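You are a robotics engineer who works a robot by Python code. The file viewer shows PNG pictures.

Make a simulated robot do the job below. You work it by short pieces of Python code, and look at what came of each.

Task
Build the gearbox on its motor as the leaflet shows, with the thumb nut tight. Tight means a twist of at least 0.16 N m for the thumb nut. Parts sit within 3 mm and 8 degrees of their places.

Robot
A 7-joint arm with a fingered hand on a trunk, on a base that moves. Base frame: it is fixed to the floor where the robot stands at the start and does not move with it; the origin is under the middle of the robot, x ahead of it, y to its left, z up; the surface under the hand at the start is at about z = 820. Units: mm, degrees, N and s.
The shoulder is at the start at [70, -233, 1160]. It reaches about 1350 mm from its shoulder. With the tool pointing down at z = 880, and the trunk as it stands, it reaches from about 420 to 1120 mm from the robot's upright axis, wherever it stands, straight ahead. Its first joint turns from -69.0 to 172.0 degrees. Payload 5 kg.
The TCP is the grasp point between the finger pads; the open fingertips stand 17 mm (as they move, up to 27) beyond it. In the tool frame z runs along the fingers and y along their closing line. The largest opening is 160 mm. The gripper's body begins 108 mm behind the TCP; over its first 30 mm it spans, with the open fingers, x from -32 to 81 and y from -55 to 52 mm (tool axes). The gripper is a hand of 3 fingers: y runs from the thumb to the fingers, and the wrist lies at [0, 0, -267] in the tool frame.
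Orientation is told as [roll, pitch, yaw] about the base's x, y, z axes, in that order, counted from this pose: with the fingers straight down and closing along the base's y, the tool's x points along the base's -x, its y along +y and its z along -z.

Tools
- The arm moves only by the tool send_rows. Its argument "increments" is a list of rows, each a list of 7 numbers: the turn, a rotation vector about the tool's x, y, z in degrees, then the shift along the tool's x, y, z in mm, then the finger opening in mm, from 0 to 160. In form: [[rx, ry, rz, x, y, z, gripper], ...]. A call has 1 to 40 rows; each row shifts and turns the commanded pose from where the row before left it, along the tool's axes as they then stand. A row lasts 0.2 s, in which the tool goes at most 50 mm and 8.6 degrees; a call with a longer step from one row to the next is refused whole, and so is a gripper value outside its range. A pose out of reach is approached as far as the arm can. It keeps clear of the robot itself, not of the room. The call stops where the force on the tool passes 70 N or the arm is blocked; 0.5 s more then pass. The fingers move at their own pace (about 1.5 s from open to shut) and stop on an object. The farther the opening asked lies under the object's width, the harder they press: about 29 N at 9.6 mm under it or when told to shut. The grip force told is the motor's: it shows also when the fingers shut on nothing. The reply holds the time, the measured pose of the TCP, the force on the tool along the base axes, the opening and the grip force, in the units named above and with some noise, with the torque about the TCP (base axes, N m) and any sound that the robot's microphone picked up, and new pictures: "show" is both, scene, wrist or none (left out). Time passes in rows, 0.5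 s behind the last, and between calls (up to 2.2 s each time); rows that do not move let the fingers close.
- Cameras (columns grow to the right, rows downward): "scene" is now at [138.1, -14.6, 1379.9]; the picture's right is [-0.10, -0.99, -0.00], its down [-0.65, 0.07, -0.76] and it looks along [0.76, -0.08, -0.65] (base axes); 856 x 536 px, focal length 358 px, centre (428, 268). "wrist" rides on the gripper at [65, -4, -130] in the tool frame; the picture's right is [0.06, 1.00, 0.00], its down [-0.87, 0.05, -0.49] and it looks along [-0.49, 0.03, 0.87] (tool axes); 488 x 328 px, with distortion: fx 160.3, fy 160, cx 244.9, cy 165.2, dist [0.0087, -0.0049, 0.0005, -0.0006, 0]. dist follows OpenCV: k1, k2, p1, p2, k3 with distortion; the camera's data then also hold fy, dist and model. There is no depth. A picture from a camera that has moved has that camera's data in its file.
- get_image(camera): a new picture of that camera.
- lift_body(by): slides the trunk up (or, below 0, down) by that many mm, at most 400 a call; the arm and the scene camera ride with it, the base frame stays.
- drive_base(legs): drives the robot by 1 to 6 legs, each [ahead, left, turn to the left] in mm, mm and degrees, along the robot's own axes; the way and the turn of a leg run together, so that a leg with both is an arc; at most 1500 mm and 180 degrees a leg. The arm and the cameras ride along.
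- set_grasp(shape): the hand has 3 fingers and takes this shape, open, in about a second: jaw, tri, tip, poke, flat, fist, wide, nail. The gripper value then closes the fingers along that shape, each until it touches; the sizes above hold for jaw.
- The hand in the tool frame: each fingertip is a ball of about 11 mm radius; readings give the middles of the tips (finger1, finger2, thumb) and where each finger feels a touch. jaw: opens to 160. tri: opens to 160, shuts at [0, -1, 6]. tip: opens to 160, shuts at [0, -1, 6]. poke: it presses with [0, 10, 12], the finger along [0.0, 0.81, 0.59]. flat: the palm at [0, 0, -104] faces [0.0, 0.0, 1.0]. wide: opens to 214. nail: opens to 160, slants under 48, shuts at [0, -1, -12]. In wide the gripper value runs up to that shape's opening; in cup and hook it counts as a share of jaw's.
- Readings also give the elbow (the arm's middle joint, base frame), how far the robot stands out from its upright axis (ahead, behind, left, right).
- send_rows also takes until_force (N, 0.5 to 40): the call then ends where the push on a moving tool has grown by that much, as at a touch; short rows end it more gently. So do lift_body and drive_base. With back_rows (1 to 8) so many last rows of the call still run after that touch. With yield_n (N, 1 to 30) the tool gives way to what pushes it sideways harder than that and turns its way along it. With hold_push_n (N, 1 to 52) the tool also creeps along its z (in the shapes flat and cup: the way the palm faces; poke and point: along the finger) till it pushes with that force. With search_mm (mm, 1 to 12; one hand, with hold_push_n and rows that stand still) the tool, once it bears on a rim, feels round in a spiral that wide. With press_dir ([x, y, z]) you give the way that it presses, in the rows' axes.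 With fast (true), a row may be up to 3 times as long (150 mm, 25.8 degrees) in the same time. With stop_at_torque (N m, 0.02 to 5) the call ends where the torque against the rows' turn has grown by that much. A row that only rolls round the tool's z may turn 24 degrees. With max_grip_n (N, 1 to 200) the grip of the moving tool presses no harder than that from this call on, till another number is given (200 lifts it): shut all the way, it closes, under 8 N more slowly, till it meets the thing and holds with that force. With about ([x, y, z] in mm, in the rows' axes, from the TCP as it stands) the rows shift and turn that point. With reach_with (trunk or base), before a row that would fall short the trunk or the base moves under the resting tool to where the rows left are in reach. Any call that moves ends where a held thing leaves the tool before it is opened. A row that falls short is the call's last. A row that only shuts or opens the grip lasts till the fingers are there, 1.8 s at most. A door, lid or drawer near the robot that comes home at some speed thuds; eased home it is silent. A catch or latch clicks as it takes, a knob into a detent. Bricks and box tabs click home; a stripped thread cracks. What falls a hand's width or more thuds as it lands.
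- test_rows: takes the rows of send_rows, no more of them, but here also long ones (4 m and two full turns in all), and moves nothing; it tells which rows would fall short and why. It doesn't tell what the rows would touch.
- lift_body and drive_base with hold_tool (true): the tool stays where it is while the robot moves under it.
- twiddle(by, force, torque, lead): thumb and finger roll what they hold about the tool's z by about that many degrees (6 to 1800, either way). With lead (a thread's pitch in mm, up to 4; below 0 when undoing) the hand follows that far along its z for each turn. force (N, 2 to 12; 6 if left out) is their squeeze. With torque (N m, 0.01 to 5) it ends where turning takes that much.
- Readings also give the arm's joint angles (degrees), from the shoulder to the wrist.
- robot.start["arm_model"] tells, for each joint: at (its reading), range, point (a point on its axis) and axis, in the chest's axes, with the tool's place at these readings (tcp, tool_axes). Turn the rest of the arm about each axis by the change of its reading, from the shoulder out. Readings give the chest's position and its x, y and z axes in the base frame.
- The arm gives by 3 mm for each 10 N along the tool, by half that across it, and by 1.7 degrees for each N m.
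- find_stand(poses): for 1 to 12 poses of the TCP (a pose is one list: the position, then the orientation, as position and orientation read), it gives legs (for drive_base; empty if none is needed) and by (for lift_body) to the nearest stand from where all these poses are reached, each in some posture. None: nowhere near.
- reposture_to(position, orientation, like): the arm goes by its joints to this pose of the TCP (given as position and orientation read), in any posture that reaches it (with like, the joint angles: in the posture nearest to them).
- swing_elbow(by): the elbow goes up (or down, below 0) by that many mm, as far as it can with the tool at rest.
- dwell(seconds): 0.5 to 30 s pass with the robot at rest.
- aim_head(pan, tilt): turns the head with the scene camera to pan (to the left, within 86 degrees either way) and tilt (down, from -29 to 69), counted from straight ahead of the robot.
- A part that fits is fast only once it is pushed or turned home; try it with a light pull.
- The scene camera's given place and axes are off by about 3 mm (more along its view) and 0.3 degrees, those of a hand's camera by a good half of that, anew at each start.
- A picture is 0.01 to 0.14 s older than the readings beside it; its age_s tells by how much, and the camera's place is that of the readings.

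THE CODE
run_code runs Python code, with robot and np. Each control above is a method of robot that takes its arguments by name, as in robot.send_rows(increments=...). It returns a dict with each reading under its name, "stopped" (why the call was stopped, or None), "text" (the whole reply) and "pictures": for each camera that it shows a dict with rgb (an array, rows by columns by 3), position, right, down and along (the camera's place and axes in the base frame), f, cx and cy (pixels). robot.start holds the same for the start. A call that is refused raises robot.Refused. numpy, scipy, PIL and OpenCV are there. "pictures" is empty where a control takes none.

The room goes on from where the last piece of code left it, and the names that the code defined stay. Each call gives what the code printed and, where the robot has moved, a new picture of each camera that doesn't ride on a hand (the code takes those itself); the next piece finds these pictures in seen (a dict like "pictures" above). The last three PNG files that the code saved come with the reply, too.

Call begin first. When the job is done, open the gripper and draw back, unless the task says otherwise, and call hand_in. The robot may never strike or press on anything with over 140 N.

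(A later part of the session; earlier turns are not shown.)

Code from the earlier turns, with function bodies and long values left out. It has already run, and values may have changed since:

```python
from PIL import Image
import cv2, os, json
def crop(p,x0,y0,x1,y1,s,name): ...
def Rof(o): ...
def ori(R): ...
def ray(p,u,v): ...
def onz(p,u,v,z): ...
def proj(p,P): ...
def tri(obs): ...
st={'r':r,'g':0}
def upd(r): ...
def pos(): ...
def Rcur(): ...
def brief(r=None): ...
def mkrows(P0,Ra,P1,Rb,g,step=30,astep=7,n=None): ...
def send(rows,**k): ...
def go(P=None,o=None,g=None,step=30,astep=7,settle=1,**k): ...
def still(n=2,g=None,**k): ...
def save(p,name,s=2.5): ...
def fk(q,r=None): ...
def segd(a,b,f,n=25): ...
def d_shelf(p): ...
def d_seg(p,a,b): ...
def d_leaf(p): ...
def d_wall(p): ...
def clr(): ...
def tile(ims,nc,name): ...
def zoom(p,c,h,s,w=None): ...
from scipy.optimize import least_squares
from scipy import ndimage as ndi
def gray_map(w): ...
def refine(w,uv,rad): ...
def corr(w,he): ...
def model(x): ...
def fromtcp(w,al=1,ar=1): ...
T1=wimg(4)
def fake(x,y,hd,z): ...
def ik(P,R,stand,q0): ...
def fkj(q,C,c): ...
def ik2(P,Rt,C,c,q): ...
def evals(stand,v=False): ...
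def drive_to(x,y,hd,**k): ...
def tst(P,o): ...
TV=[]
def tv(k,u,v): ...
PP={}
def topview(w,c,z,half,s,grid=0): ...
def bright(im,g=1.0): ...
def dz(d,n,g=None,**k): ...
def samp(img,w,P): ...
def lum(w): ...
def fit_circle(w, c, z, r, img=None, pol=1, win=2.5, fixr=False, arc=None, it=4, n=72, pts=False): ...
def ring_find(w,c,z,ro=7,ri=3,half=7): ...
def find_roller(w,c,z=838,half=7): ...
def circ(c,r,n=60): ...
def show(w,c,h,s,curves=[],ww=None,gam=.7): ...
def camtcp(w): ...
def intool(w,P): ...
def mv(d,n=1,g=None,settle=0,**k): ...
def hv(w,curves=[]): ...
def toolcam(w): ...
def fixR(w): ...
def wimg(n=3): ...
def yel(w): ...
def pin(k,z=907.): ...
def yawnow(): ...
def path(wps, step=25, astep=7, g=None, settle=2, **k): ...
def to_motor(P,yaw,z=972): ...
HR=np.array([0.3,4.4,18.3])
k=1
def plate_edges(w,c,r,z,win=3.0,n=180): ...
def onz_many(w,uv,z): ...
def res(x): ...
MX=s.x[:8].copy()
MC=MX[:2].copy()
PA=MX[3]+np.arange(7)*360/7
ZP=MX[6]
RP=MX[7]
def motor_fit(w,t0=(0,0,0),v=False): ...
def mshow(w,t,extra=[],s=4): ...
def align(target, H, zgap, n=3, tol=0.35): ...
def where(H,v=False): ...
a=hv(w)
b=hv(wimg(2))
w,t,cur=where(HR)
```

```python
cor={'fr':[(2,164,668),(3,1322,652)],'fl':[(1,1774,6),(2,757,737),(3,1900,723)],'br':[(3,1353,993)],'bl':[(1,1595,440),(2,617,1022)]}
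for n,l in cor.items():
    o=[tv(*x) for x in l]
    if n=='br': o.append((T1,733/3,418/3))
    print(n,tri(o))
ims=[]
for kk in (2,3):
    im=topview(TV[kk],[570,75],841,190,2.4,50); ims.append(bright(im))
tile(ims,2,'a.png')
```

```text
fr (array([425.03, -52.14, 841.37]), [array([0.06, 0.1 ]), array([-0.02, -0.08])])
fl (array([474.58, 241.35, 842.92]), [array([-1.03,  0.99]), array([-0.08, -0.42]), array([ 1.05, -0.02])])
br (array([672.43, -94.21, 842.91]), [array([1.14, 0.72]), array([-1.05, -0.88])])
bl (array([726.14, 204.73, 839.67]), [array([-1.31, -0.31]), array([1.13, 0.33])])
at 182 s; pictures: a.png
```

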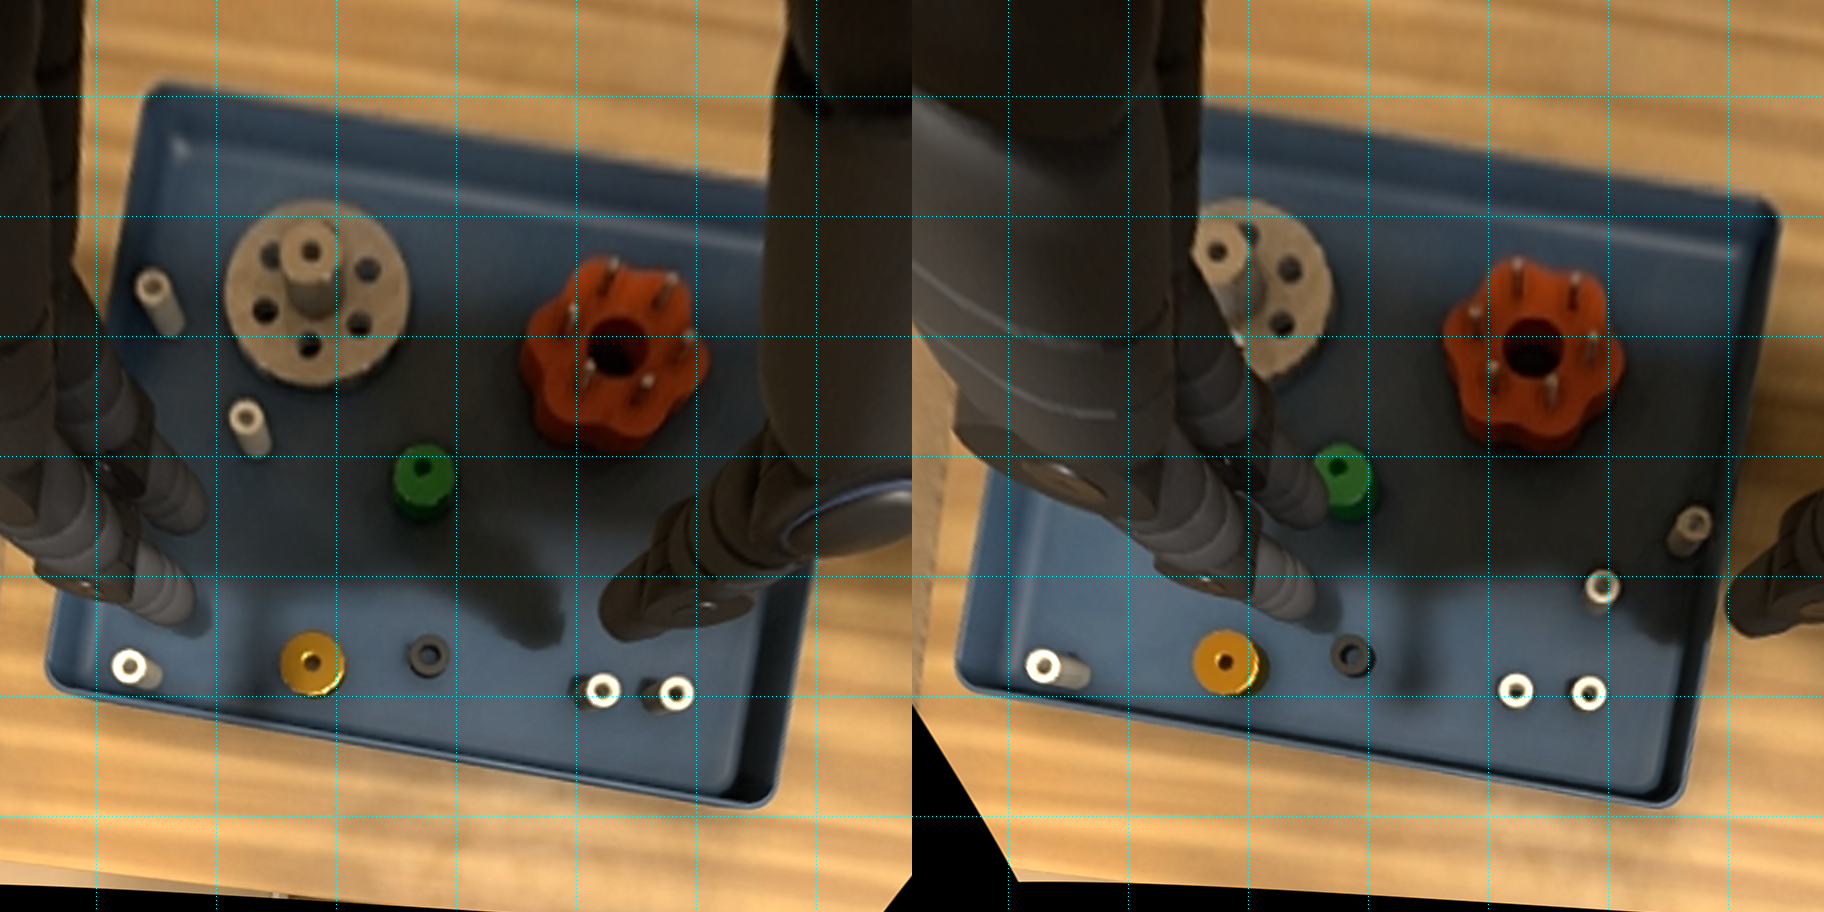

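```python
TA=np.radians(-9.5); TX=np.array([np.cos(TA),np.sin(TA)]); TY=np.array([-np.sin(TA),np.cos(TA)])
tx0=np.array([469.6,228.3])@TX+3; tx1=np.array([725.8,194.2])@TX-3; ty0=np.array([543.4,-77])@TY+3; ty1=np.array([644,218.2])@TY-3
print(tx1-tx0,ty1-ty0)
parts={n:[PP[n][:2].copy(),7,838.3] for n in ['rA','rB','rD','rE','rF','rG']}
parts.update(sp=[PP['sp'][:2].copy(),9,830],nut=[PP['nut'][:2].copy(),14,837],cam=[PP['cam'][:2].copy(),13,835],disc=[PP['disc'][:2].copy(),41,843],out=[PP['hub'][:2].copy(),42,830],hub=[PP['hub'][:2].copy(),13,845])
def hand_sph(g):
    S=[];a=np.radians(28);b=np.radians(48)
    for s_ in np.arange(0,31,5):
        for x in ([0] if s_<20 else [-4,4]): S.append([x,-(g/2+12)-s_*np.sin(a),5-s_*np.cos(a),11.5 if s_<20 else 13])
        for x in (-15,15): S.append([x,g/2+11+s_*np.sin(b),6-s_*np.cos(b),11 if s_<20 else 13])
    return np.array(S)
def clear_at(tcp,R,g,skip):
    S=hand_sph(g); P=tcp+S[:,:3]@R.T; best={}
    u=P[:,:2]@TX; v=P[:,:2]@TY; dh=np.minimum(np.minimum(u-tx0,tx1-u),np.minimum(v-ty0,ty1-v)); dh=np.where(dh<0,np.maximum(0,-dh-3),dh)
    best['rim']=(np.hypot(dh,np.maximum(0,P[:,2]-842))-S[:,3]).min()
    for n,(c,r_,z) in parts.items():
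        if n in skip: continue
        best[n]=(np.hypot(np.maximum(0,np.linalg.norm(P[:,:2]-c,axis=1)-r_),np.maximum(0,P[:,2]-z))-S[:,3]).min()
    n=min(best,key=best.get); return best[n],n
def yawscan(n,gs=(17,0),off=4,c=None):
    c=parts[n][0] if c is None else c; o=[]
    for yaw in range(-90,200,10):
        R=Rof([0,0,yaw]); tcp=np.r_[c,0]-R@[0,off,0]; tcp[2]=842.6
        q=min(clear_at(tcp,R,g,[n]) for g in gs); o.append('%d:%.0f%s'%(yaw,*q))
    print(n,' '.join(o))
for n in ['rA','rB','rF']: yawscan(n)
def to_tray(P,yaw,g=17,z=972):
    p=pos(); y0=yawnow()
    path([([p[0],p[1],z],None)],step=12,settle=0)
    path([([700,-250,z],y0+(yaw-y0)*.3),([660,-80,z],y0+(yaw-y0)*.7),([max(P[0],560),min(max(P[1],0),60),930],yaw),([P[0],P[1],890],yaw)],g=g,step=30)
    path([(P,yaw)],step=12,settle=3)
```

```text
252.31449447368777 301.7552987233749
rA -90:-1rB -80:-3rB -70:-4rB -60:-7rB -50:-9rB -40:-9rB -30:-9rB -20:-6rB -10:-3rB 0:-1rB 10:-4rB 20:-8rB 30:-9rB 40:-9rB 50:-8rB 60:-6rB 70:-3rB 80:-2rB 90:-2rim 100:-3rim 110:-3rim 120:-3rim 130:-1rim 140:-1rim 150:-4rB 160:-8rB 170:-11rB 180:-12rB 190:-10rB
rB -90:-3rim -80:-2rim -70:-0rim -60:2rim -50:4rim -40:1rA -30:-4rA -20:-8rA -10:-11rA 0:-12rA 10:-10rA 20:-6rA 30:-4rim 40:-4rim 50:-5rim 60:-5rim 70:-4rim 80:-3rim 90:-4rim 100:-5rim 110:-5rim 120:-7rA 130:-9rA 140:-9rA 150:-9rA 160:-6rA 170:-3rA 180:-1rA 190:-4rA
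rF -90:-1out -80:-2out -70:-2out -60:-2out -50:-1out -40:1out -30:3out -20:4out -10:6out 0:8out 10:7out 20:4out 30:1out 40:-1out 50:-3out 60:-3out 70:-3out 80:-3out 90:-2out 100:1out 110:3out 120:7out 130:9out 140:6out 150:4out 160:3out 170:1out 180:-0out 190:-2out
at 182 s; pictures: none, as the robot has not moved
```

```python
def touches():
    l=[x for x in st['r']['text'].split('\n') if x.startswith('touch')]
    return 0 if not l else 3-(l[0].replace('[-,','@').replace(', -,',',@').replace(' -]','@').replace('@ -,','@@').count('@'))
def inhand(w=None,z=4.3,c0=(0.3,4.4)):
    w=w or wimg(6); t=toolcam(w); i=fit_circle(t,c0,z,3.8,pol=-1,win=1.8)
    return i,show(t,np.r_[c0,z],16,15,[circ(np.r_[c0,z],7,40),circ(np.r_[c0,z+14],7,40),circ(np.r_[c0,z],4,20)])
def pick_roller(n,yaw,g=17,first=True):
    c=np.r_[parts[n][0],838]; R=Rof([0,0,yaw]); P=c-R@[0,4,0]; P[2]=864
    if first: to_tray(P,yaw,g)
    else: path([(P,yaw)],g=g,step=12,settle=3)
    clr()
    w=wimg(3); o,i=find_roller(w,c); t=intool(w,o[0]); print('roller',o,t); assert abs(o[1]-7)<.4 and o[2]<.25
    d=w['R']@np.array([t[0]+.3,t[1]-4.2,0]); mv([d[0],d[1],-15],3); r=mv([0,0,-9],10,until_force=2); brief()
    assert pos()[2]<845
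    r=still(4,hold_push_n=5); brief()
    w=wimg(3); t=toolcam(w); o=fit_circle(t,[0,4.2],4.3,7,win=2.5); print('before closing',o); a=hv(w)
    still(2,g=0,max_grip_n=3,hold_push_n=5); still(5,hold_push_n=5); brief()
    mv([0,0,12],6,settle=2); brief()
    i,im=inhand(); print('in hand',i); tile([a[:480],cv2.resize(im,(700,480))[:,:0],im][::2],2,'a.png')
pick_roller('rB',-50)
```

```text
clear(axis) shelf 330/349 leaf 220/174 wall 284/281 q [16.8, 116.2, -31.7, 125.3, -64.9, 12.8, 138.8]
roller (array([472.47,  12.3 , 838.  ]), np.float64(6.996307849432543), np.float64(0.09920841351750864), np.float64(1.0)) [-0.85  5.01 25.84]
positi=[469.7, 10.0, 842.3] | orient=[0.1, 0.2, -49.8] | contac=[0.3, 0.2, -0.7] | torque=[0.04, 0.0, 0.01] | openin=18.0 | grippe=0.0 | finger=[[15.0, 19.1, 6.3], [-14.2, 18.5, 6.8], [0.7, -21.0, 4.8]] | elbow=[365.2, -369.1, 1378.1] | stoppe=stopped in row 9: the force on the tool changed by as much as was asked; the commanded pose now lies on the row's line, as far along as the tool got ['stops so far: 1', "stopped in row 9: the force on the tool changed by as much as was asked; the commanded pose now lies on the row's line, as far along as the tool got"]
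positi=[469.4, 10.2, 842.1] | orient=[0.0, 0.1, -49.7] | contac=[0.6, -1.1, 5.8] | mean f=[-0.31, -0.82, 5.11] | torque=[-0.11, 0.09, 0.05] | openin=17.1 | grippe=0.1 | finger=[[15.0, 19.1, 6.3], [-14.2, 18.5, 6.8], [0.7, -21.0, 4.8]] | elbow=[369.8, -368.3, 1379.4] ['touch: [-, -, [-0.1, -22.6, 19.3]]', 'stops so far: 1']
before closing (array([-0.04,  4.77,  4.3 ]), np.float64(7.0324504175641085), np.float64(0.09929623521161934), np.float64(1.0))
positi=[469.5, 10.3, 842.1] | orient=[-0.2, 0.1, -49.9] | contac=[-2.2, -1.8, 8.4] | mean f=[-1.09, -0.93, 4.74] | torque=[-0.07, 0.09, -0.01] | openin=0.0 | grippe=2.7 | finger=[[14.9, 10.8, 5.9], [-15.5, 10.4, 6.1], [-0.4, -10.8, 4.6]] | elbow=[367.0, -368.2, 1378.6] ['touch: [[8.1, 8.4, 8.8], [-5.9, 7.5, 6.8], [-0.4, -10.0, 15.3]]', 'stops so far: 1']
positi=[469.2, 9.5, 851.6] | orient=[0.1, 0.1, -49.8] | contac=[-0.2, 0.1, 0.3] | mean f=[-0.37, -0.3, 0.05] | torque=[-0.01, 0.02, 0.0] | openin=0.0 | grippe=2.9 | finger=[[14.9, 10.8, 5.9], [-15.5, 10.4, 6.1], [-0.4, -10.8, 4.6]] | elbow=[363.6, -371.8, 1385.1] ['touch: [[7.4, 7.1, 6.3], [-5.9, 7.8, 5.4], [0.2, -0.9, 5.1]]', 'stops so far: 1']
in hand (array([1.13, 2.33, 4.3 ]), np.float64(4.986995311651347), np.float64(0.338201686690101), np.float64(0.7083333333333334))
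at 198 s; pictures: scene, a.png
```

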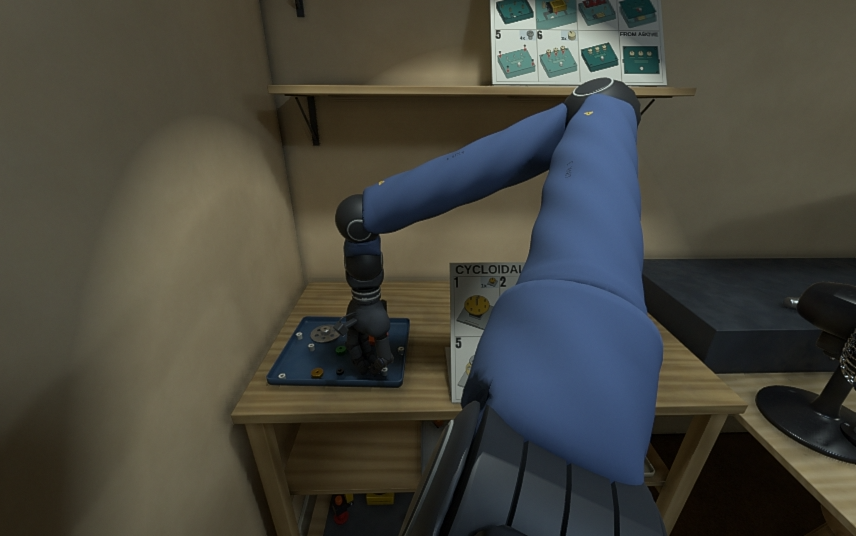

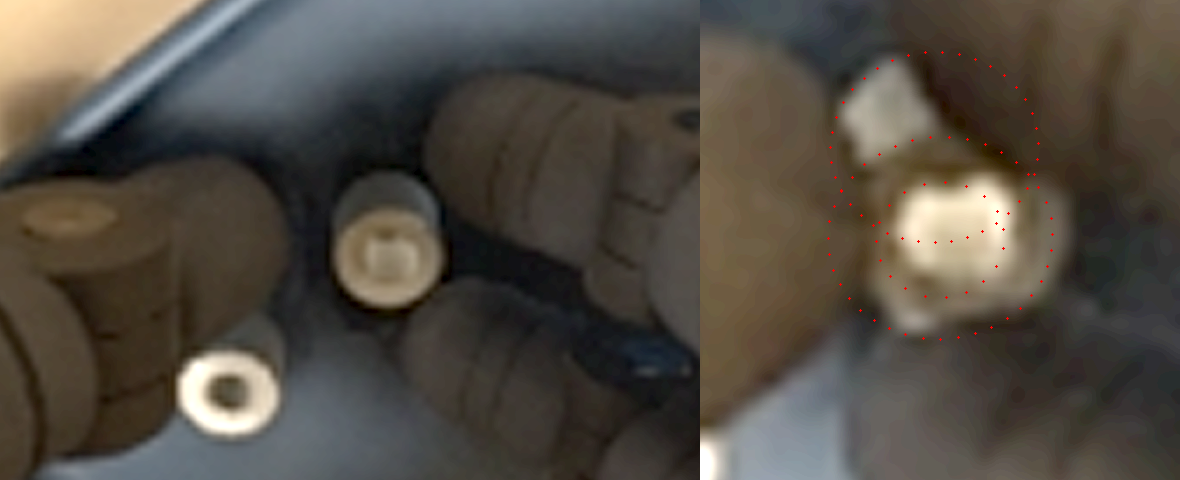

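```python
def edge_score(t,cs,z,r,ang,h=.6):
    th=np.radians(ang); d=np.stack([np.cos(th),np.sin(th)],1); L=np.log(t['f32']+8); sc=0
    vs=[]
    for rr in (r-h,r+h):
        P=np.concatenate([cs[:,None,:]+d[None]*rr,np.full((len(cs),len(th),1),z)],2); uv=proj(t,P.reshape(-1,3))
        vs.append(np.stack([ndi.map_coordinates(L[...,k],[uv[:,1],uv[:,0]],order=3,mode='nearest').reshape(len(cs),-1) for k in range(3)],2))
    return np.sqrt(np.linalg.norm(vs[0]-vs[1],axis=2)).mean(1)
def inhand(w=None,z=4.3):
    w=w or wimg(8); t=toolcam(w)
    G=np.stack(np.meshgrid(np.arange(-1.2,1.81,.1),np.arange(2,7.5,.1)),-1).reshape(-1,2)
    s1=edge_score(t,G,z,7,np.r_[np.arange(65,121,5),np.arange(200,236,5)]); s2=edge_score(t,G,z+14,7,np.arange(-70,-9,5))
    sc=s1+.5*s2-0.02*(G[:,0]-.3)**2; c=G[sc.argmax()]
    b=G[(s2-0.05*((G-c)**2).sum(1)).argmax()]; tp=G[(s1-0.05*((G-c)**2).sum(1)).argmax()]
    print('in hand',c,'top',tp,'bottom',b)
    return c,show(t,np.r_[0,4.5,z],16,18,[circ(np.r_[c,z],7,40),circ(np.r_[c,z+14],7,40),circ(np.r_[c,z],4,20)])
def hover_roller(k,yaw):
    R=Rof([0,0,yaw]); T=pin(k,915)-R@HR
    to_motor(T,yaw); clr(); path([(T,yaw)],step=10); brief()
    w=wimg(8); c,im=inhand(w); t=motor_fit(w,v=True); m=mshow(w,t,s=3.04)
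    Image.fromarray(np.hstack([im[:576],m[:576]])).save('a.png'); return c
del parts['rB']
k=0; c=hover_roller(k,PA[k]-90+34)
```

```text
clear(axis) shelf 97/111 leaf 284/269 wall 655/655 q [21.2, 124.1, -67.4, 68.9, -60.6, 43.7, 76.0]
positi=[750.0, -456.1, 934.6] | orient=[0.1, 0.0, -49.4] | contac=[-0.9, 0.4, 0.4] | mean f=[-0.22, -0.34, -0.55] | torque=[-0.01, 0.02, 0.0] | openin=0.0 | grippe=3.1 | finger=[[14.9, 10.8, 5.9], [-15.5, 10.4, 6.1], [-0.4, -10.8, 4.6]] | elbow=[307.7, -416.6, 1420.1] ['touch: [[7.4, 7.5, 5.5], [-5.9, 7.9, 5.9], [-0.2, 0.2, 4.9]]', 'stops so far: 1']
in hand [1.3 5.6] top [1.5 5.7] bottom [0.4 4.7]
motor_fit [ 0.8  -0.12  0.43] 97 res 0.11
at 207 s; pictures: scene, a.png
```

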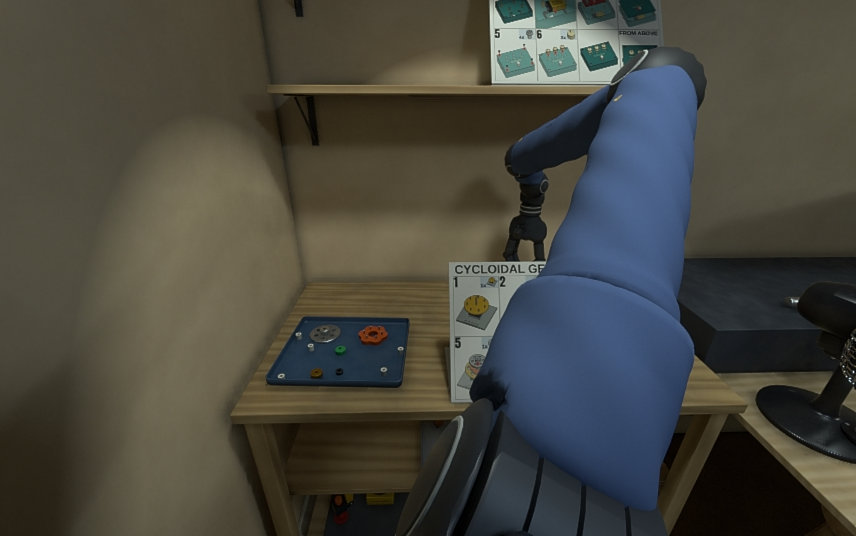

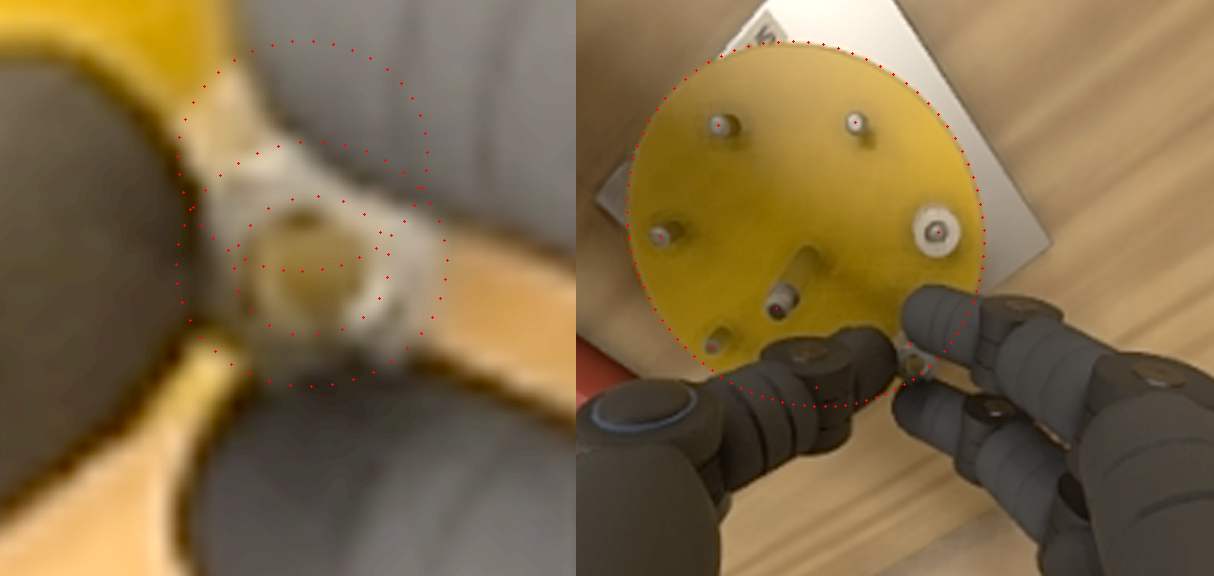

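```python
def align(target,H,zgap,n=5,tol=.4):
    for it in range(n+1):
        w,t,cur=where(H); d=np.array(target)+[0,0,zgap]-cur; print('  err',d)
        if (np.linalg.norm(d[:2])<tol and abs(d[2])<1.2) or it==n: break
        dd=d*(1 if np.linalg.norm(d)>2 else .55)
        mv(dd,max(1,int(np.ceil(np.linalg.norm(d)/4))),settle=2)
    return w,t,d
def place_roller(k,H):
    H=np.array(H,float); w,t,d=align(pin(k,ZP+13),H,2.5)
    r=mv([d[0]*.3,d[1]*.3,-7.5+d[2]],10,until_force=2); s1=r['stopped']; still(2); brief()
    w,t,cur=where(H); e=cur-pin(k,ZP); print('off',e); a=hv(w)
    if s1 or e[2]>9.5 or st['r']['mean force'][2]>1.2: Image.fromarray(a).save('a.png'); print('NOT ON'); return False
    r=mv([0,0,4-e[2]],5,until_force=2); brief()
    still(4,g=12); b=hv(wimg(2))
    mv([0,0,20],4); mv([0,0,18],2,g=36,settle=2); brief()
    w,t,cur=where(H); o,i=find_roller(w,pin(k,ZP+14)+t,z=ZP+14+t[2],half=3); print('placed, off',o[0]-t-pin(k,ZP+14),o[1:])
    tile([a,b],2,'a.png'); Image.fromarray(mshow(w,t,[circ(pin(k,ZP+14)+t,7,20)],s=4)).save('b.png'); return True
place_roller(k,[.6,5.1,18.3])
```

```text
err [ 1.19 -1.47 -4.8 ]
  err [-0.47 -0.45 -0.29]
  err [0.49 0.45 0.63]
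  err [-0.08 -0.38  0.23]
positi=[751.6, -457.2, 921.6] | orient=[0.1, 0.1, -49.4] | contac=[0.4, -0.5, -0.9] | mean f=[-0.66, 0.27, 0.17] | torque=[-0.03, -0.01, 0.0] | openin=0.0 | grippe=3.4 | finger=[[14.9, 10.8, 5.9], [-15.5, 10.4, 6.1], [-0.4, -10.8, 4.6]] | elbow=[314.1, -416.8, 1413.8] ['touch: [[7.5, 7.7, 5.8], [-6.5, 7.9, 6.1], [-0.4, 0.3, 5.9]]', 'stops so far: 1']
off [ 0.33 -0.22  8.3 ]
positi=[751.5, -458.3, 917.6] | orient=[0.1, 0.1, -49.4] | contac=[-1.1, 0.3, 1.2] | torque=[0.01, 0.03, 0.01] | openin=0.0 | grippe=2.6 | finger=[[14.9, 10.8, 5.9], [-15.5, 10.4, 6.1], [-0.4, -10.8, 4.6]] | elbow=[314.3, -421.3, 1409.7] ['touch: [[7.3, 7.8, 5.6], [-5.9, 7.6, 5.6], [-0.2, -0.5, 4.6]]', 'stops so far: 1']
positi=[750.6, -458.4, 955.6] | orient=[0.1, 0.0, -49.4] | contac=[0.0, -0.1, -0.1] | mean f=[-0.31, 0.12, 0.03] | torque=[-0.01, -0.01, 0.03] | openin=36.4 | grippe=0.1 | finger=[[15.0, 28.0, 5.6], [-15.1, 28.6, 5.8], [-0.1, -30.0, 5.0]] | elbow=[307.7, -411.4, 1428.4] ['stops so far: 1']
placed, off [ 0.02 -0.35  0.  ] (np.float64(7.075950484837108), np.float64(0.11258907852622002), np.float64(0.9861111111111112))
at 218 s; pictures: scene, a.png, b.png
```

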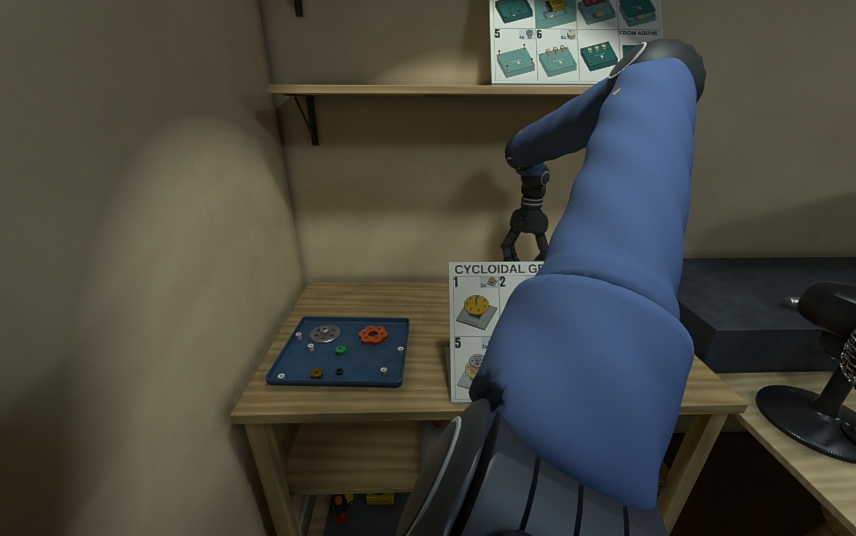

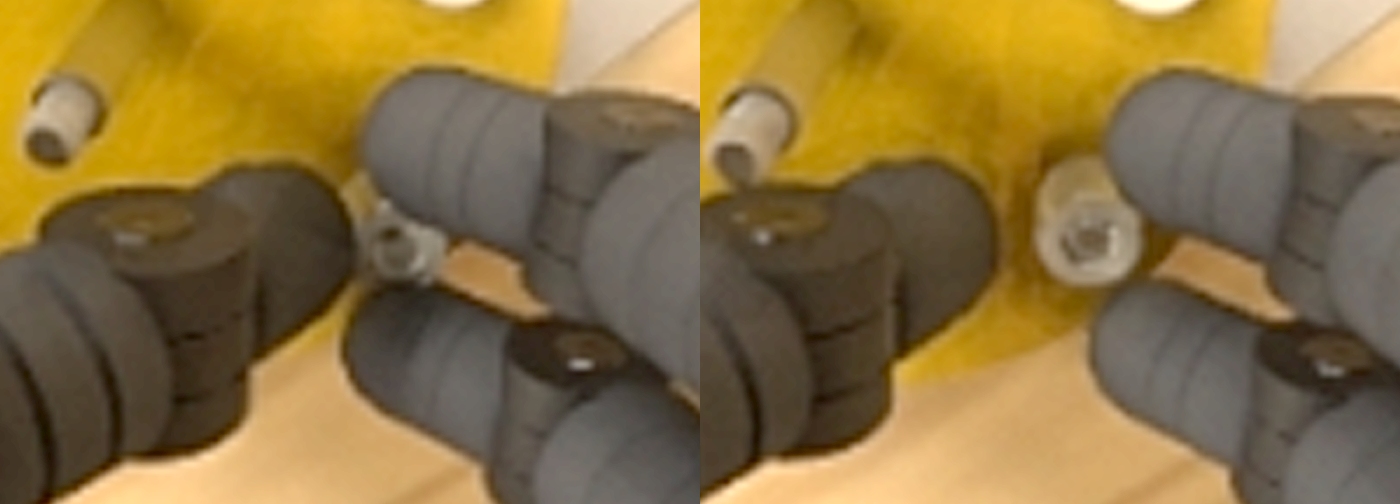

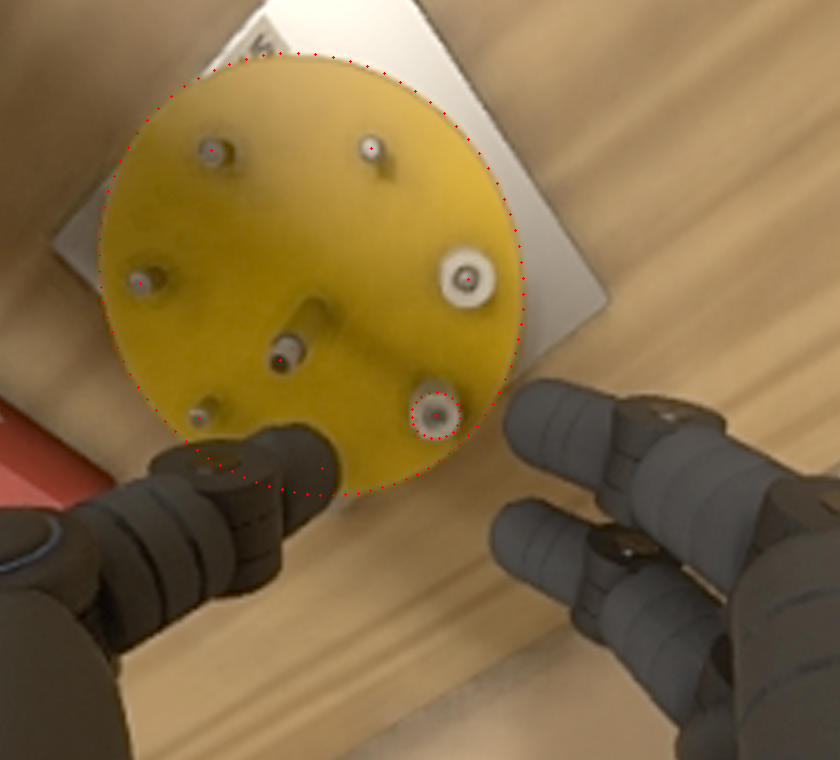

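```python
yawscan('rA')
pick_roller('rA',-45); os.replace('a.png','b.png')
assert touches()==3; del parts['rA']
k=6; c=hover_roller(k,PA[k]-90+35-360)
```

```text
rA -90:0rim -80:2rim -70:3rim -60:4rim -50:7rim -40:5rim -30:4rim -20:3rim -10:3rim 0:3rim 10:3rim 20:1rim 30:-1rim 40:-2rim 50:-3rim 60:-3rim 70:-2rim 80:-1rim 90:-2rim 100:-3rim 110:-3rim 120:-3rim 130:-1rim 140:-1rim 150:-1rim 160:0rim 170:1rim 180:0rim 190:-1rim
clear(axis) shelf 335/346 leaf 212/145 wall 311/310 q [20.8, 118.5, -37.6, 126.1, -63.2, 13.1, 131.8]
roller (array([472.26, -19.23, 838.  ]), np.float64(7.066303027587331), np.float64(0.15005806222176465), np.float64(1.0)) [-1.52  3.99 26.64]
positi=[469.4, -20.9, 841.4] | orient=[-0.1, 0.1, -44.9] | contac=[0.5, -0.5, 1.2] | torque=[-0.06, 0.02, -0.01] | openin=18.4 | grippe=0.1 | finger=[[15.6, 17.8, 5.9], [-15.0, 19.3, 5.9], [-0.2, -20.0, 3.5]] | elbow=[346.2, -389.3, 1393.0] | stoppe=stopped in row 10: the force on the tool changed by as much as was asked; the commanded pose now lies on the row's line, as far along as the tool got ['touch: [[13.7, 15.4, 18.2], -, [-0.1, -23.3, 17.9]]', 'stops so far: 1', "stopped in row 10: the force on the tool changed by as much as was asked; the commanded pose now lies on the row's line, as far along as the tool got"]
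positi=[469.5, -20.7, 841.5] | orient=[-0.3, 0.1, -45.0] | contac=[0.2, -0.4, 5.3] | mean f=[-0.34, -0.65, 4.21] | torque=[-0.09, 0.06, 0.01] | openin=18.1 | grippe=0.0 | finger=[[14.8, 19.5, 6.2], [-15.0, 19.3, 5.9], [0.3, -19.9, 5.0]] | elbow=[347.4, -389.3, 1394.3] ['touch: [[13.8, 16.9, 17.8], -, [0.3, -22.9, 18.9]]', 'stops so far: 1']
before closing (array([-0.41,  3.84,  4.3 ]), np.float64(6.971926310034306), np.float64(0.09979196142573743), np.float64(1.0))
positi=[468.5, -22.3, 843.3] | orient=[-0.2, 0.1, -45.0] | contac=[-0.7, -1.7, 6.5] | mean f=[-0.49, -0.68, 5.05] | torque=[-0.07, 0.08, -0.02] | openin=0.0 | grippe=2.5 | finger=[[15.1, 9.4, 6.1], [-15.3, 11.3, 6.2], [0.1, -10.5, 4.9]] | elbow=[346.4, -385.0, 1394.3] ['touch: [[8.7, 6.2, 10.1], [-5.5, 7.9, 6.8], [-0.4, -9.2, 14.0]]', 'stops so far: 1']
positi=[469.8, -20.8, 853.2] | orient=[0.0, -0.1, -44.9] | contac=[0.2, 0.8, 0.6] | mean f=[0.21, 0.09, -0.24] | torque=[0.01, 0.03, 0.03] | openin=0.0 | grippe=2.9 | finger=[[15.1, 9.4, 6.1], [-15.3, 11.3, 6.2], [0.1, -10.5, 4.9]] | elbow=[341.7, -390.4, 1398.6] ['touch: [[5.7, 6.6, 5.9], [-5.6, 8.3, 6.7], [0.5, -0.8, 5.0]]', 'stops so far: 1']
in hand [0.6 4.8] top [0.4 5. ] bottom [0.4 4.4]
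in hand [0.6 4.8]
Traceback (most recent call last):
  File "code39", line 2, in <module>
    pick_roller('rA',-45); os.replace('a.png','b.png')
    ~~~~~~~~~~~^^^^^^^^^^
  File "code36", line 19, in pick_roller
    i,im=inhand(); print('in hand',i); tile([a[:480],cv2.resize(im,(700,480))[:,:0],im][::2],2,'a.png')
                                       ~~~~^^^^^^^^^^^^^^^^^^^^^^^^^^^^^^^^^^^^^^^^^^^^^^^^^^^^^^^^^^^^
  File "code10", line 8, in tile
    Image.fromarray(np.vstack([np.hstack(ims[i:i+nc]) for i in range(0,len(ims),nc)])).save(name)
                               ~~~~~~~~~^^^^^^^^^^^^^
ValueError: all the input array dimensions except for the concatenation axis must match exactly, but along dimension 0, the array at index 0 has size 480 and the array at index 1 has size 576
at 234 s; pictures: scene
```

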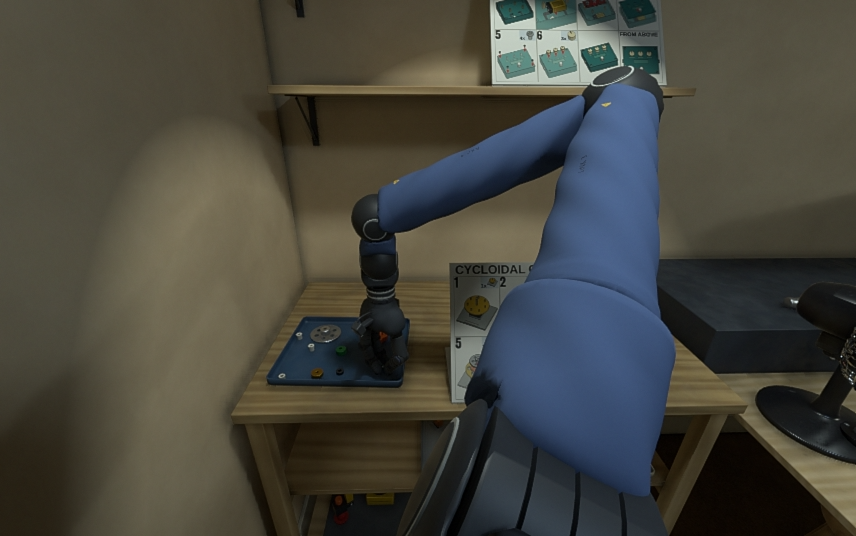

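```python
def tile(ims,nc,name):
    H=max(i.shape[0] for i in ims); Wd=max(i.shape[1] for i in ims)
    ims=[np.pad(i,((0,H-i.shape[0]),(0,Wd-i.shape[1]),(0,0))) for i in ims]
    while len(ims)%nc: ims=ims+[np.zeros_like(ims[0])]
    Image.fromarray(np.vstack([np.hstack(ims[i:i+nc]) for i in range(0,len(ims),nc)])).save(name)
assert touches()==3; del parts['rA']
k=6; c=hover_roller(k,PA[k]-90+35-360)
```

```text
clear(axis) shelf 97/107 leaf 277/258 wall 693/693 q [29.4, 123.2, -69.5, 66.7, -68.3, 39.7, 119.4]
positi=[737.1, -488.2, 931.6] | orient=[-0.2, 0.0, -100.0] | contac=[-0.3, -0.9, 0.6] | mean f=[0.0, 0.03, -0.47] | torque=[0.01, 0.0, 0.04] | openin=0.0 | grippe=2.9 | finger=[[15.1, 9.4, 6.1], [-15.3, 11.3, 6.2], [0.1, -10.5, 4.9]] | elbow=[298.6, -448.4, 1397.4] ['touch: [[7.3, 6.5, 6.2], [-7.0, 8.7, 6.8], [0.0, -1.3, 5.6]]', 'stops so far: 1']
in hand [0.6 4.8] top [0.6 4.9] bottom [0.1 4.3]
motor_fit [-0.53 -0.16 -0.04] 44 res 0.12
at 242 s; pictures: scene, a.png
```

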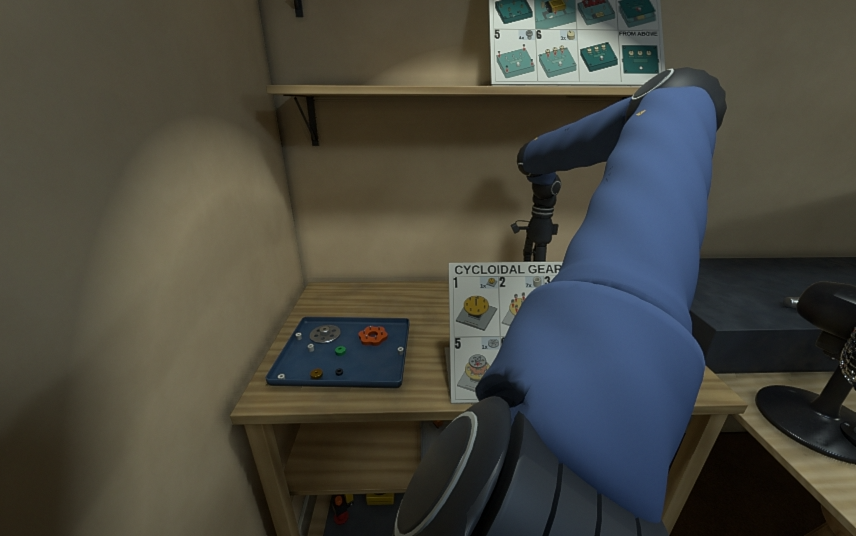

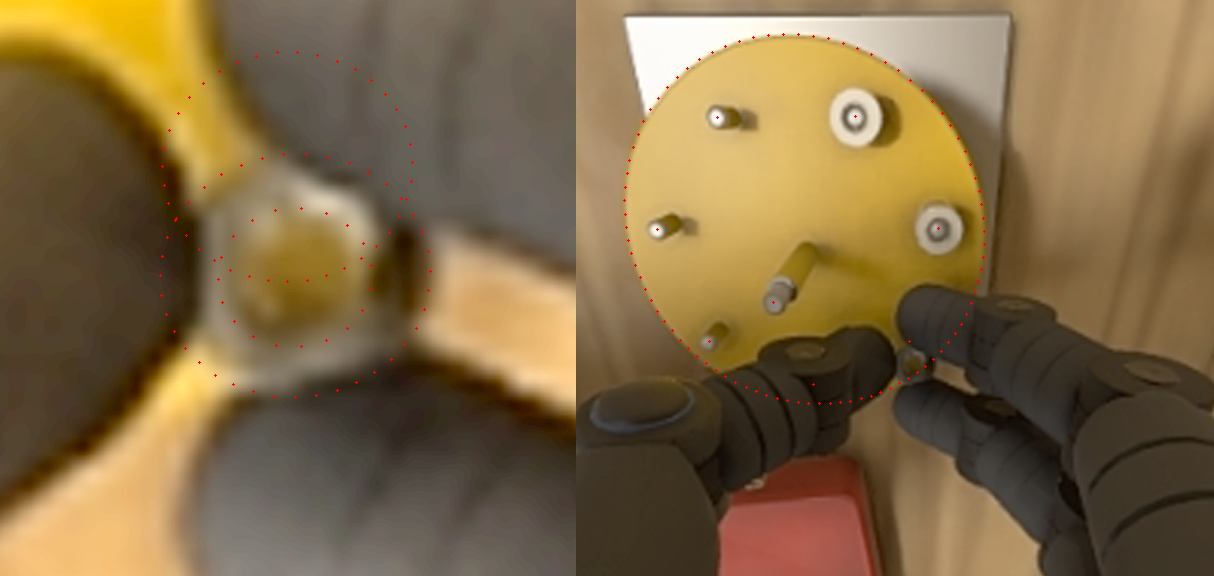

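```python
import inspect
def plate_edges(w,c,r,z,win=3.0,n=180):
    th=np.linspace(0,2*np.pi,n,endpoint=False); d=np.stack([np.cos(th),np.sin(th)],1); rr=r+np.arange(-win-1.5,win+1.51,.1)
    P=np.concatenate([np.array(c[:2])+d[:,None,:]*rr[None,:,None],np.full((n,len(rr),1),z)],2)
    uv=proj(w,P.reshape(-1,3)); ins=((uv[:,0]>1)&(uv[:,0]<486)&(uv[:,1]>1)&(uv[:,1]<326)).reshape(n,-1).all(1)
    v=np.stack([ndi.map_coordinates(w['f32'][...,k],[uv[:,1],uv[:,0]],order=3,mode='nearest').reshape(n,-1) for k in range(3)],2)
    y=(v[...,1]-v[...,2])/(v[...,0]+v[...,1]+6)
    g=np.linalg.norm(ndi.gaussian_filter1d(v,3,axis=1,order=1,mode='nearest'),axis=2); out=[]
    for i in range(n):
        if not ins[i]: continue
        j=15+g[i,15:-15].argmax()
        if j<=15 or j>=len(rr)-16: continue
        if y[i,j-15]>0.17 and y[i,j+15]<y[i,j-15]-0.05 and y[i,j+15]<0.26 and v[i,j+15].mean()>25:
            out.append(proj(w,P[i,j]))
    return np.array(out)
w=wimg(3); motor_fit(w,v=True)
ok=place_roller(k,[.4,4.6,18.3])
if ok:
    pick_roller('rF',0); assert touches()==3; del parts['rF']
    k=5; c=hover_roller(k,PA[k]-90-35)
```

```text
motor_fit [-0.45 -0.3   0.06] 91 res 0.13
  err [-0.25 -0.51 -4.24]
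  err [ 0.38  0.47 -0.59]
  err [-0.03 -0.29  0.01]
positi=[737.6, -488.9, 920.6] | orient=[-0.2, 0.1, -100.1] | contac=[0.0, 0.7, 0.7] | mean f=[-0.06, 1.45, -0.08] | torque=[-0.01, -0.01, -0.03] | openin=0.0 | grippe=3.1 | finger=[[14.9, 8.6, 6.6], [-15.3, 11.3, 6.2], [0.1, -10.5, 4.9]] | elbow=[298.2, -448.8, 1391.6] ['touch: [[6.7, 6.8, 5.6], [-6.8, 7.6, 6.0], [0.1, -0.9, 4.5]]', 'stops so far: 1']
off [-0.21 -0.34  8.57]
positi=[736.7, -489.1, 915.5] | orient=[-0.2, 0.1, -100.0] | contac=[-0.3, -0.2, 0.6] | torque=[0.02, -0.01, -0.01] | openin=0.0 | grippe=2.8 | finger=[[14.9, 8.6, 6.6], [-15.3, 11.3, 6.2], [0.1, -10.5, 4.9]] | elbow=[300.6, -451.1, 1389.7] ['touch: [[6.6, 7.5, 6.3], [-6.1, 7.7, 7.2], [-0.7, -0.8, 5.2]]', 'stops so far: 1']
positi=[737.1, -489.0, 954.8] | orient=[-0.2, 0.1, -100.0] | contac=[0.4, 0.5, 1.0] | mean f=[0.19, -0.1, 0.19] | torque=[0.03, -0.03, 0.01] | openin=36.6 | grippe=0.0 | finger=[[15.4, 29.0, 5.8], [-15.0, 28.1, 6.0], [0.9, -29.8, 5.2]] | elbow=[295.0, -441.8, 1409.4] ['stops so far: 1']
placed, off [-0.14 -0.17  0.  ] (np.float64(7.221746086804813), np.float64(0.10867560611445715), np.float64(0.875))
clear(axis) shelf 269/286 leaf 293/339 wall 119/115 q [-23.2, 123.5, -2.2, 103.6, -54.8, 22.7, 89.5]
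roller (array([589.95, 164.8 , 838.  ]), np.float64(6.927076567076734), np.float64(0.10054173320726445), np.float64(1.0)) [-0.41  3.03 25.05]
positi=[590.3, 160.6, 841.1] | orient=[-0.1, 0.0, -0.2] | contac=[1.1, 0.2, 0.4] | torque=[0.01, -0.03, 0.0] | openin=15.7 | grippe=3.5 | finger=[[15.1, 16.8, 5.6], [-15.4, 17.3, 6.2], [0.2, -17.8, 4.1]] | elbow=[414.6, -179.3, 1421.3] | stoppe=stopped in row 9: the force on the tool changed by as much as was asked; the commanded pose now lies on the row's line, as far along as the tool got ['stops so far: 1', "stopped in row 9: the force on the tool changed by as much as was asked; the commanded pose now lies on the row's line, as far along as the tool got"]
positi=[590.5, 160.6, 841.5] | orient=[-0.1, -0.1, -0.2] | contac=[-1.0, -0.1, 6.9] | mean f=[-0.77, -0.16, 4.87] | torque=[-0.16, 0.02, 0.01] | openin=14.9 | grippe=0.0 | finger=[[14.9, 19.5, 6.9], [-14.9, 18.9, 6.7], [0.6, -18.8, 4.6]] | elbow=[417.2, -180.2, 1424.1] ['touch: [-, -, [0.6, -22.1, 19.5]]', 'stops so far: 1']
before closing (array([0.79, 3.99, 4.3 ]), np.float64(6.9885679367735785), np.float64(0.08571276965930075), np.float64(1.0))
positi=[590.8, 160.7, 841.7] | orient=[-0.2, 0.1, -0.3] | contac=[-1.1, -2.0, 5.4] | mean f=[-0.32, -1.07, 4.78] | torque=[-0.1, -0.01, -0.01] | openin=0.0 | grippe=2.4 | finger=[[14.8, 9.5, 5.4], [-14.7, 9.7, 5.8], [0.3, -9.8, 4.4]] | elbow=[416.2, -177.2, 1419.6] ['touch: [[7.0, 7.6, 5.4], [-7.0, 6.0, 5.8], [-0.2, -7.3, 13.8]]', 'stops so far: 1']
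positi=[590.8, 160.1, 851.4] | orient=[0.0, 0.1, -0.2] | contac=[0.0, 0.2, -0.5] | mean f=[-0.24, -0.17, -0.48] | torque=[0.01, -0.01, 0.05] | openin=0.0 | grippe=2.9 | finger=[[14.8, 9.5, 5.4], [-14.7, 9.7, 5.8], [0.3, -9.8, 4.4]] | elbow=[412.8, -180.4, 1428.2] ['touch: [[6.9, 6.9, 6.6], [-7.0, 7.8, 6.0], [-0.3, -0.2, 5.0]]', 'stops so far: 1']
in hand [0.4 6. ] top [0.3 6.1] bottom [0.1 5.4]
in hand [0.4 6. ]
clear(axis) shelf 121/124 leaf 272/223 wall 634/719 q [3.9, 133.5, -85.0, 79.7, -12.8, 52.7, -83.6]
positi=[709.3, -498.8, 931.9] | orient=[-0.1, -0.1, 139.0] | contac=[0.7, -0.2, 0.2] | mean f=[0.2, -0.05, -0.45] | torque=[0.0, 0.03, -0.01] | openin=0.0 | grippe=3.1 | finger=[[14.8, 9.5, 5.4], [-14.7, 9.7, 5.8], [0.3, -9.8, 4.4]] | elbow=[304.7, -332.7, 1502.5] ['touch: [[6.8, 7.8, 5.5], [-6.8, 6.4, 6.3], [-0.4, 0.0, 4.3]]', 'stops so far: 1']
in hand [0.4 6.2] top [0.4 6.3] bottom [-0.2  5.6]
motor_fit [-0.11 -0.31  0.48] 98 res 0.24
at 278 s; pictures: scene, b.png, a.png
```

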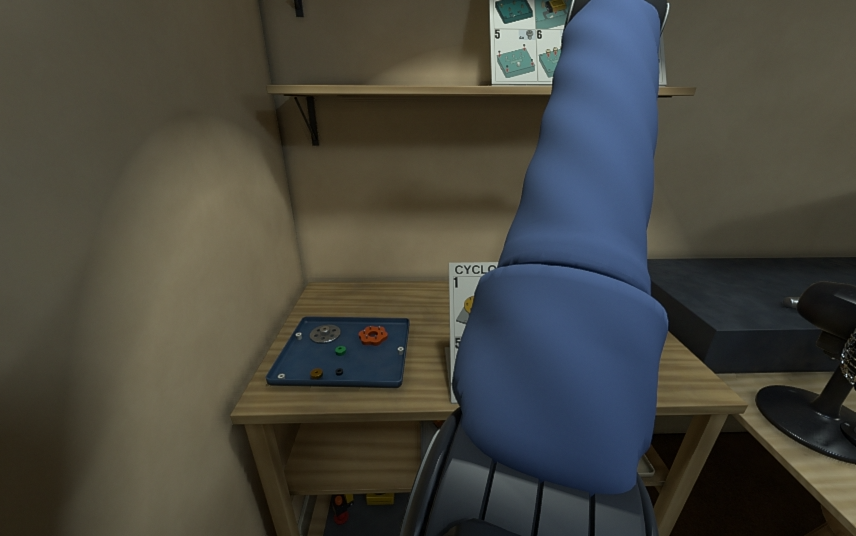

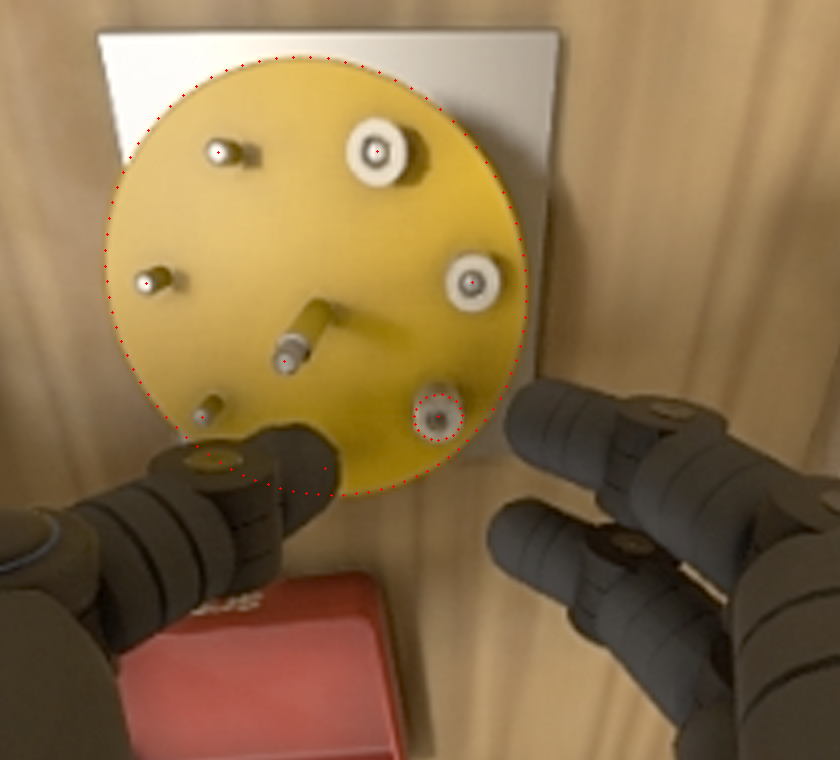

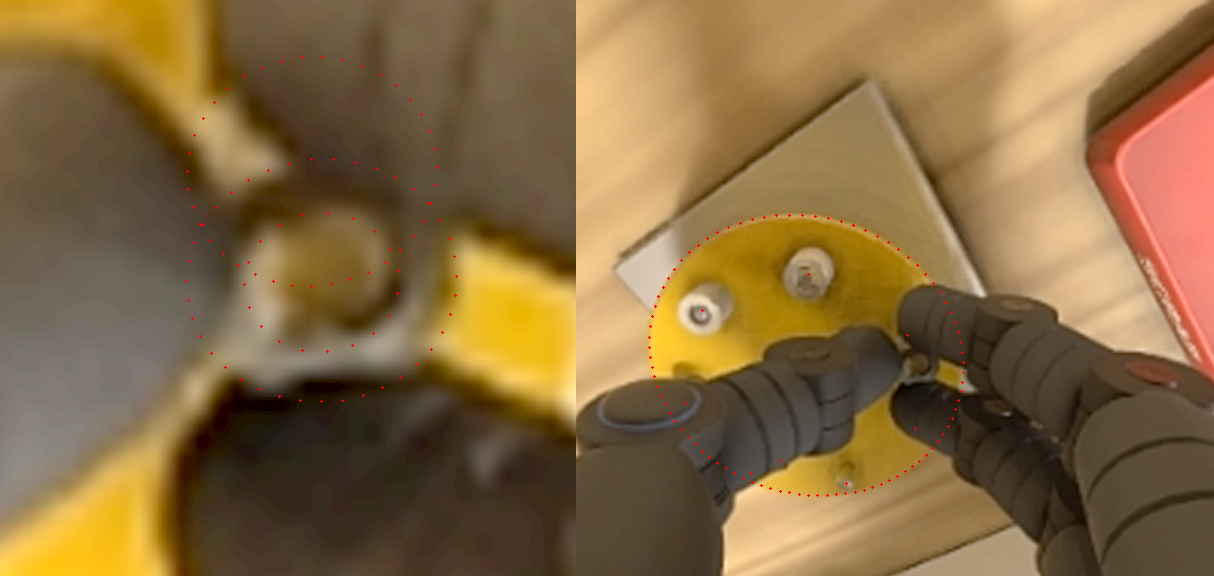

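```python
def elbow_to(dzrel=480):
    # elbow height over the TCP
    e=st['r']['elbow'][2]-pos()[2]
    if abs(e-dzrel)>30: upd(robot.swing_elbow(by=float(dzrel-e))); clr()
elbow_to()
ok=place_roller(k,[.2,5.8,18.3]); clr()
```

```text
clear(axis) shelf 135/142 leaf 247/226 wall 710/710 q [34.6, 125.1, -75.2, 73.4, -63.6, 36.6, -115.7]
  err [ 2.77 -0.06 -2.51]
  err [ 0.4   0.35 -0.58]
  err [-0.4   2.44 -2.06]
  err [ 0.01 -0.2   0.54]
positi=[709.7, -496.8, 922.4] | orient=[-0.2, -0.1, 139.0] | contac=[0.5, -0.6, 0.7] | mean f=[-0.05, -0.44, -0.04] | torque=[-0.03, 0.01, -0.01] | openin=0.0 | grippe=3.1 | finger=[[14.8, 9.5, 5.4], [-14.7, 9.7, 5.8], [0.3, -9.8, 4.4]] | elbow=[272.5, -463.9, 1404.3] ['touch: [[7.2, 7.5, 5.7], [-7.1, 7.8, 6.5], [0.3, 1.2, 5.0]]', 'stops so far: 1']
off [-0.21  2.41  7.18]
positi=[710.7, -498.1, 918.5] | orient=[-0.2, -0.1, 139.0] | contac=[-0.2, -0.6, -0.2] | torque=[0.02, 0.03, 0.0] | openin=0.0 | grippe=3.2 | finger=[[14.8, 9.5, 5.4], [-14.7, 9.7, 5.8], [0.3, -9.8, 4.4]] | elbow=[275.4, -466.7, 1403.4] ['touch: [[7.1, 7.0, 6.6], [-7.3, 7.1, 5.9], [0.0, 0.7, 5.7]]', 'stops so far: 1']
positi=[710.6, -497.3, 955.4] | orient=[-0.2, -0.1, 139.0] | contac=[0.4, 0.2, -0.5] | mean f=[-0.11, 0.46, 0.05] | torque=[0.0, 0.0, 0.01] | openin=35.7 | grippe=0.1 | finger=[[15.5, 29.4, 6.8], [-14.9, 28.3, 7.7], [-0.3, -30.4, 5.6]] | elbow=[267.6, -461.1, 1416.9] ['stops so far: 1']
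placed, off [-1.37  0.62  0.  ] (np.float64(6.856408840786164), np.float64(0.29007019446528925), np.float64(0.9722222222222222))
clear(axis) shelf 114/119 leaf 265/231 wall 706/706 q [33.1, 125.6, -73.1, 72.5, -65.4, 37.7, -116.7]
at 291 s; pictures: scene, a.png, b.png
```

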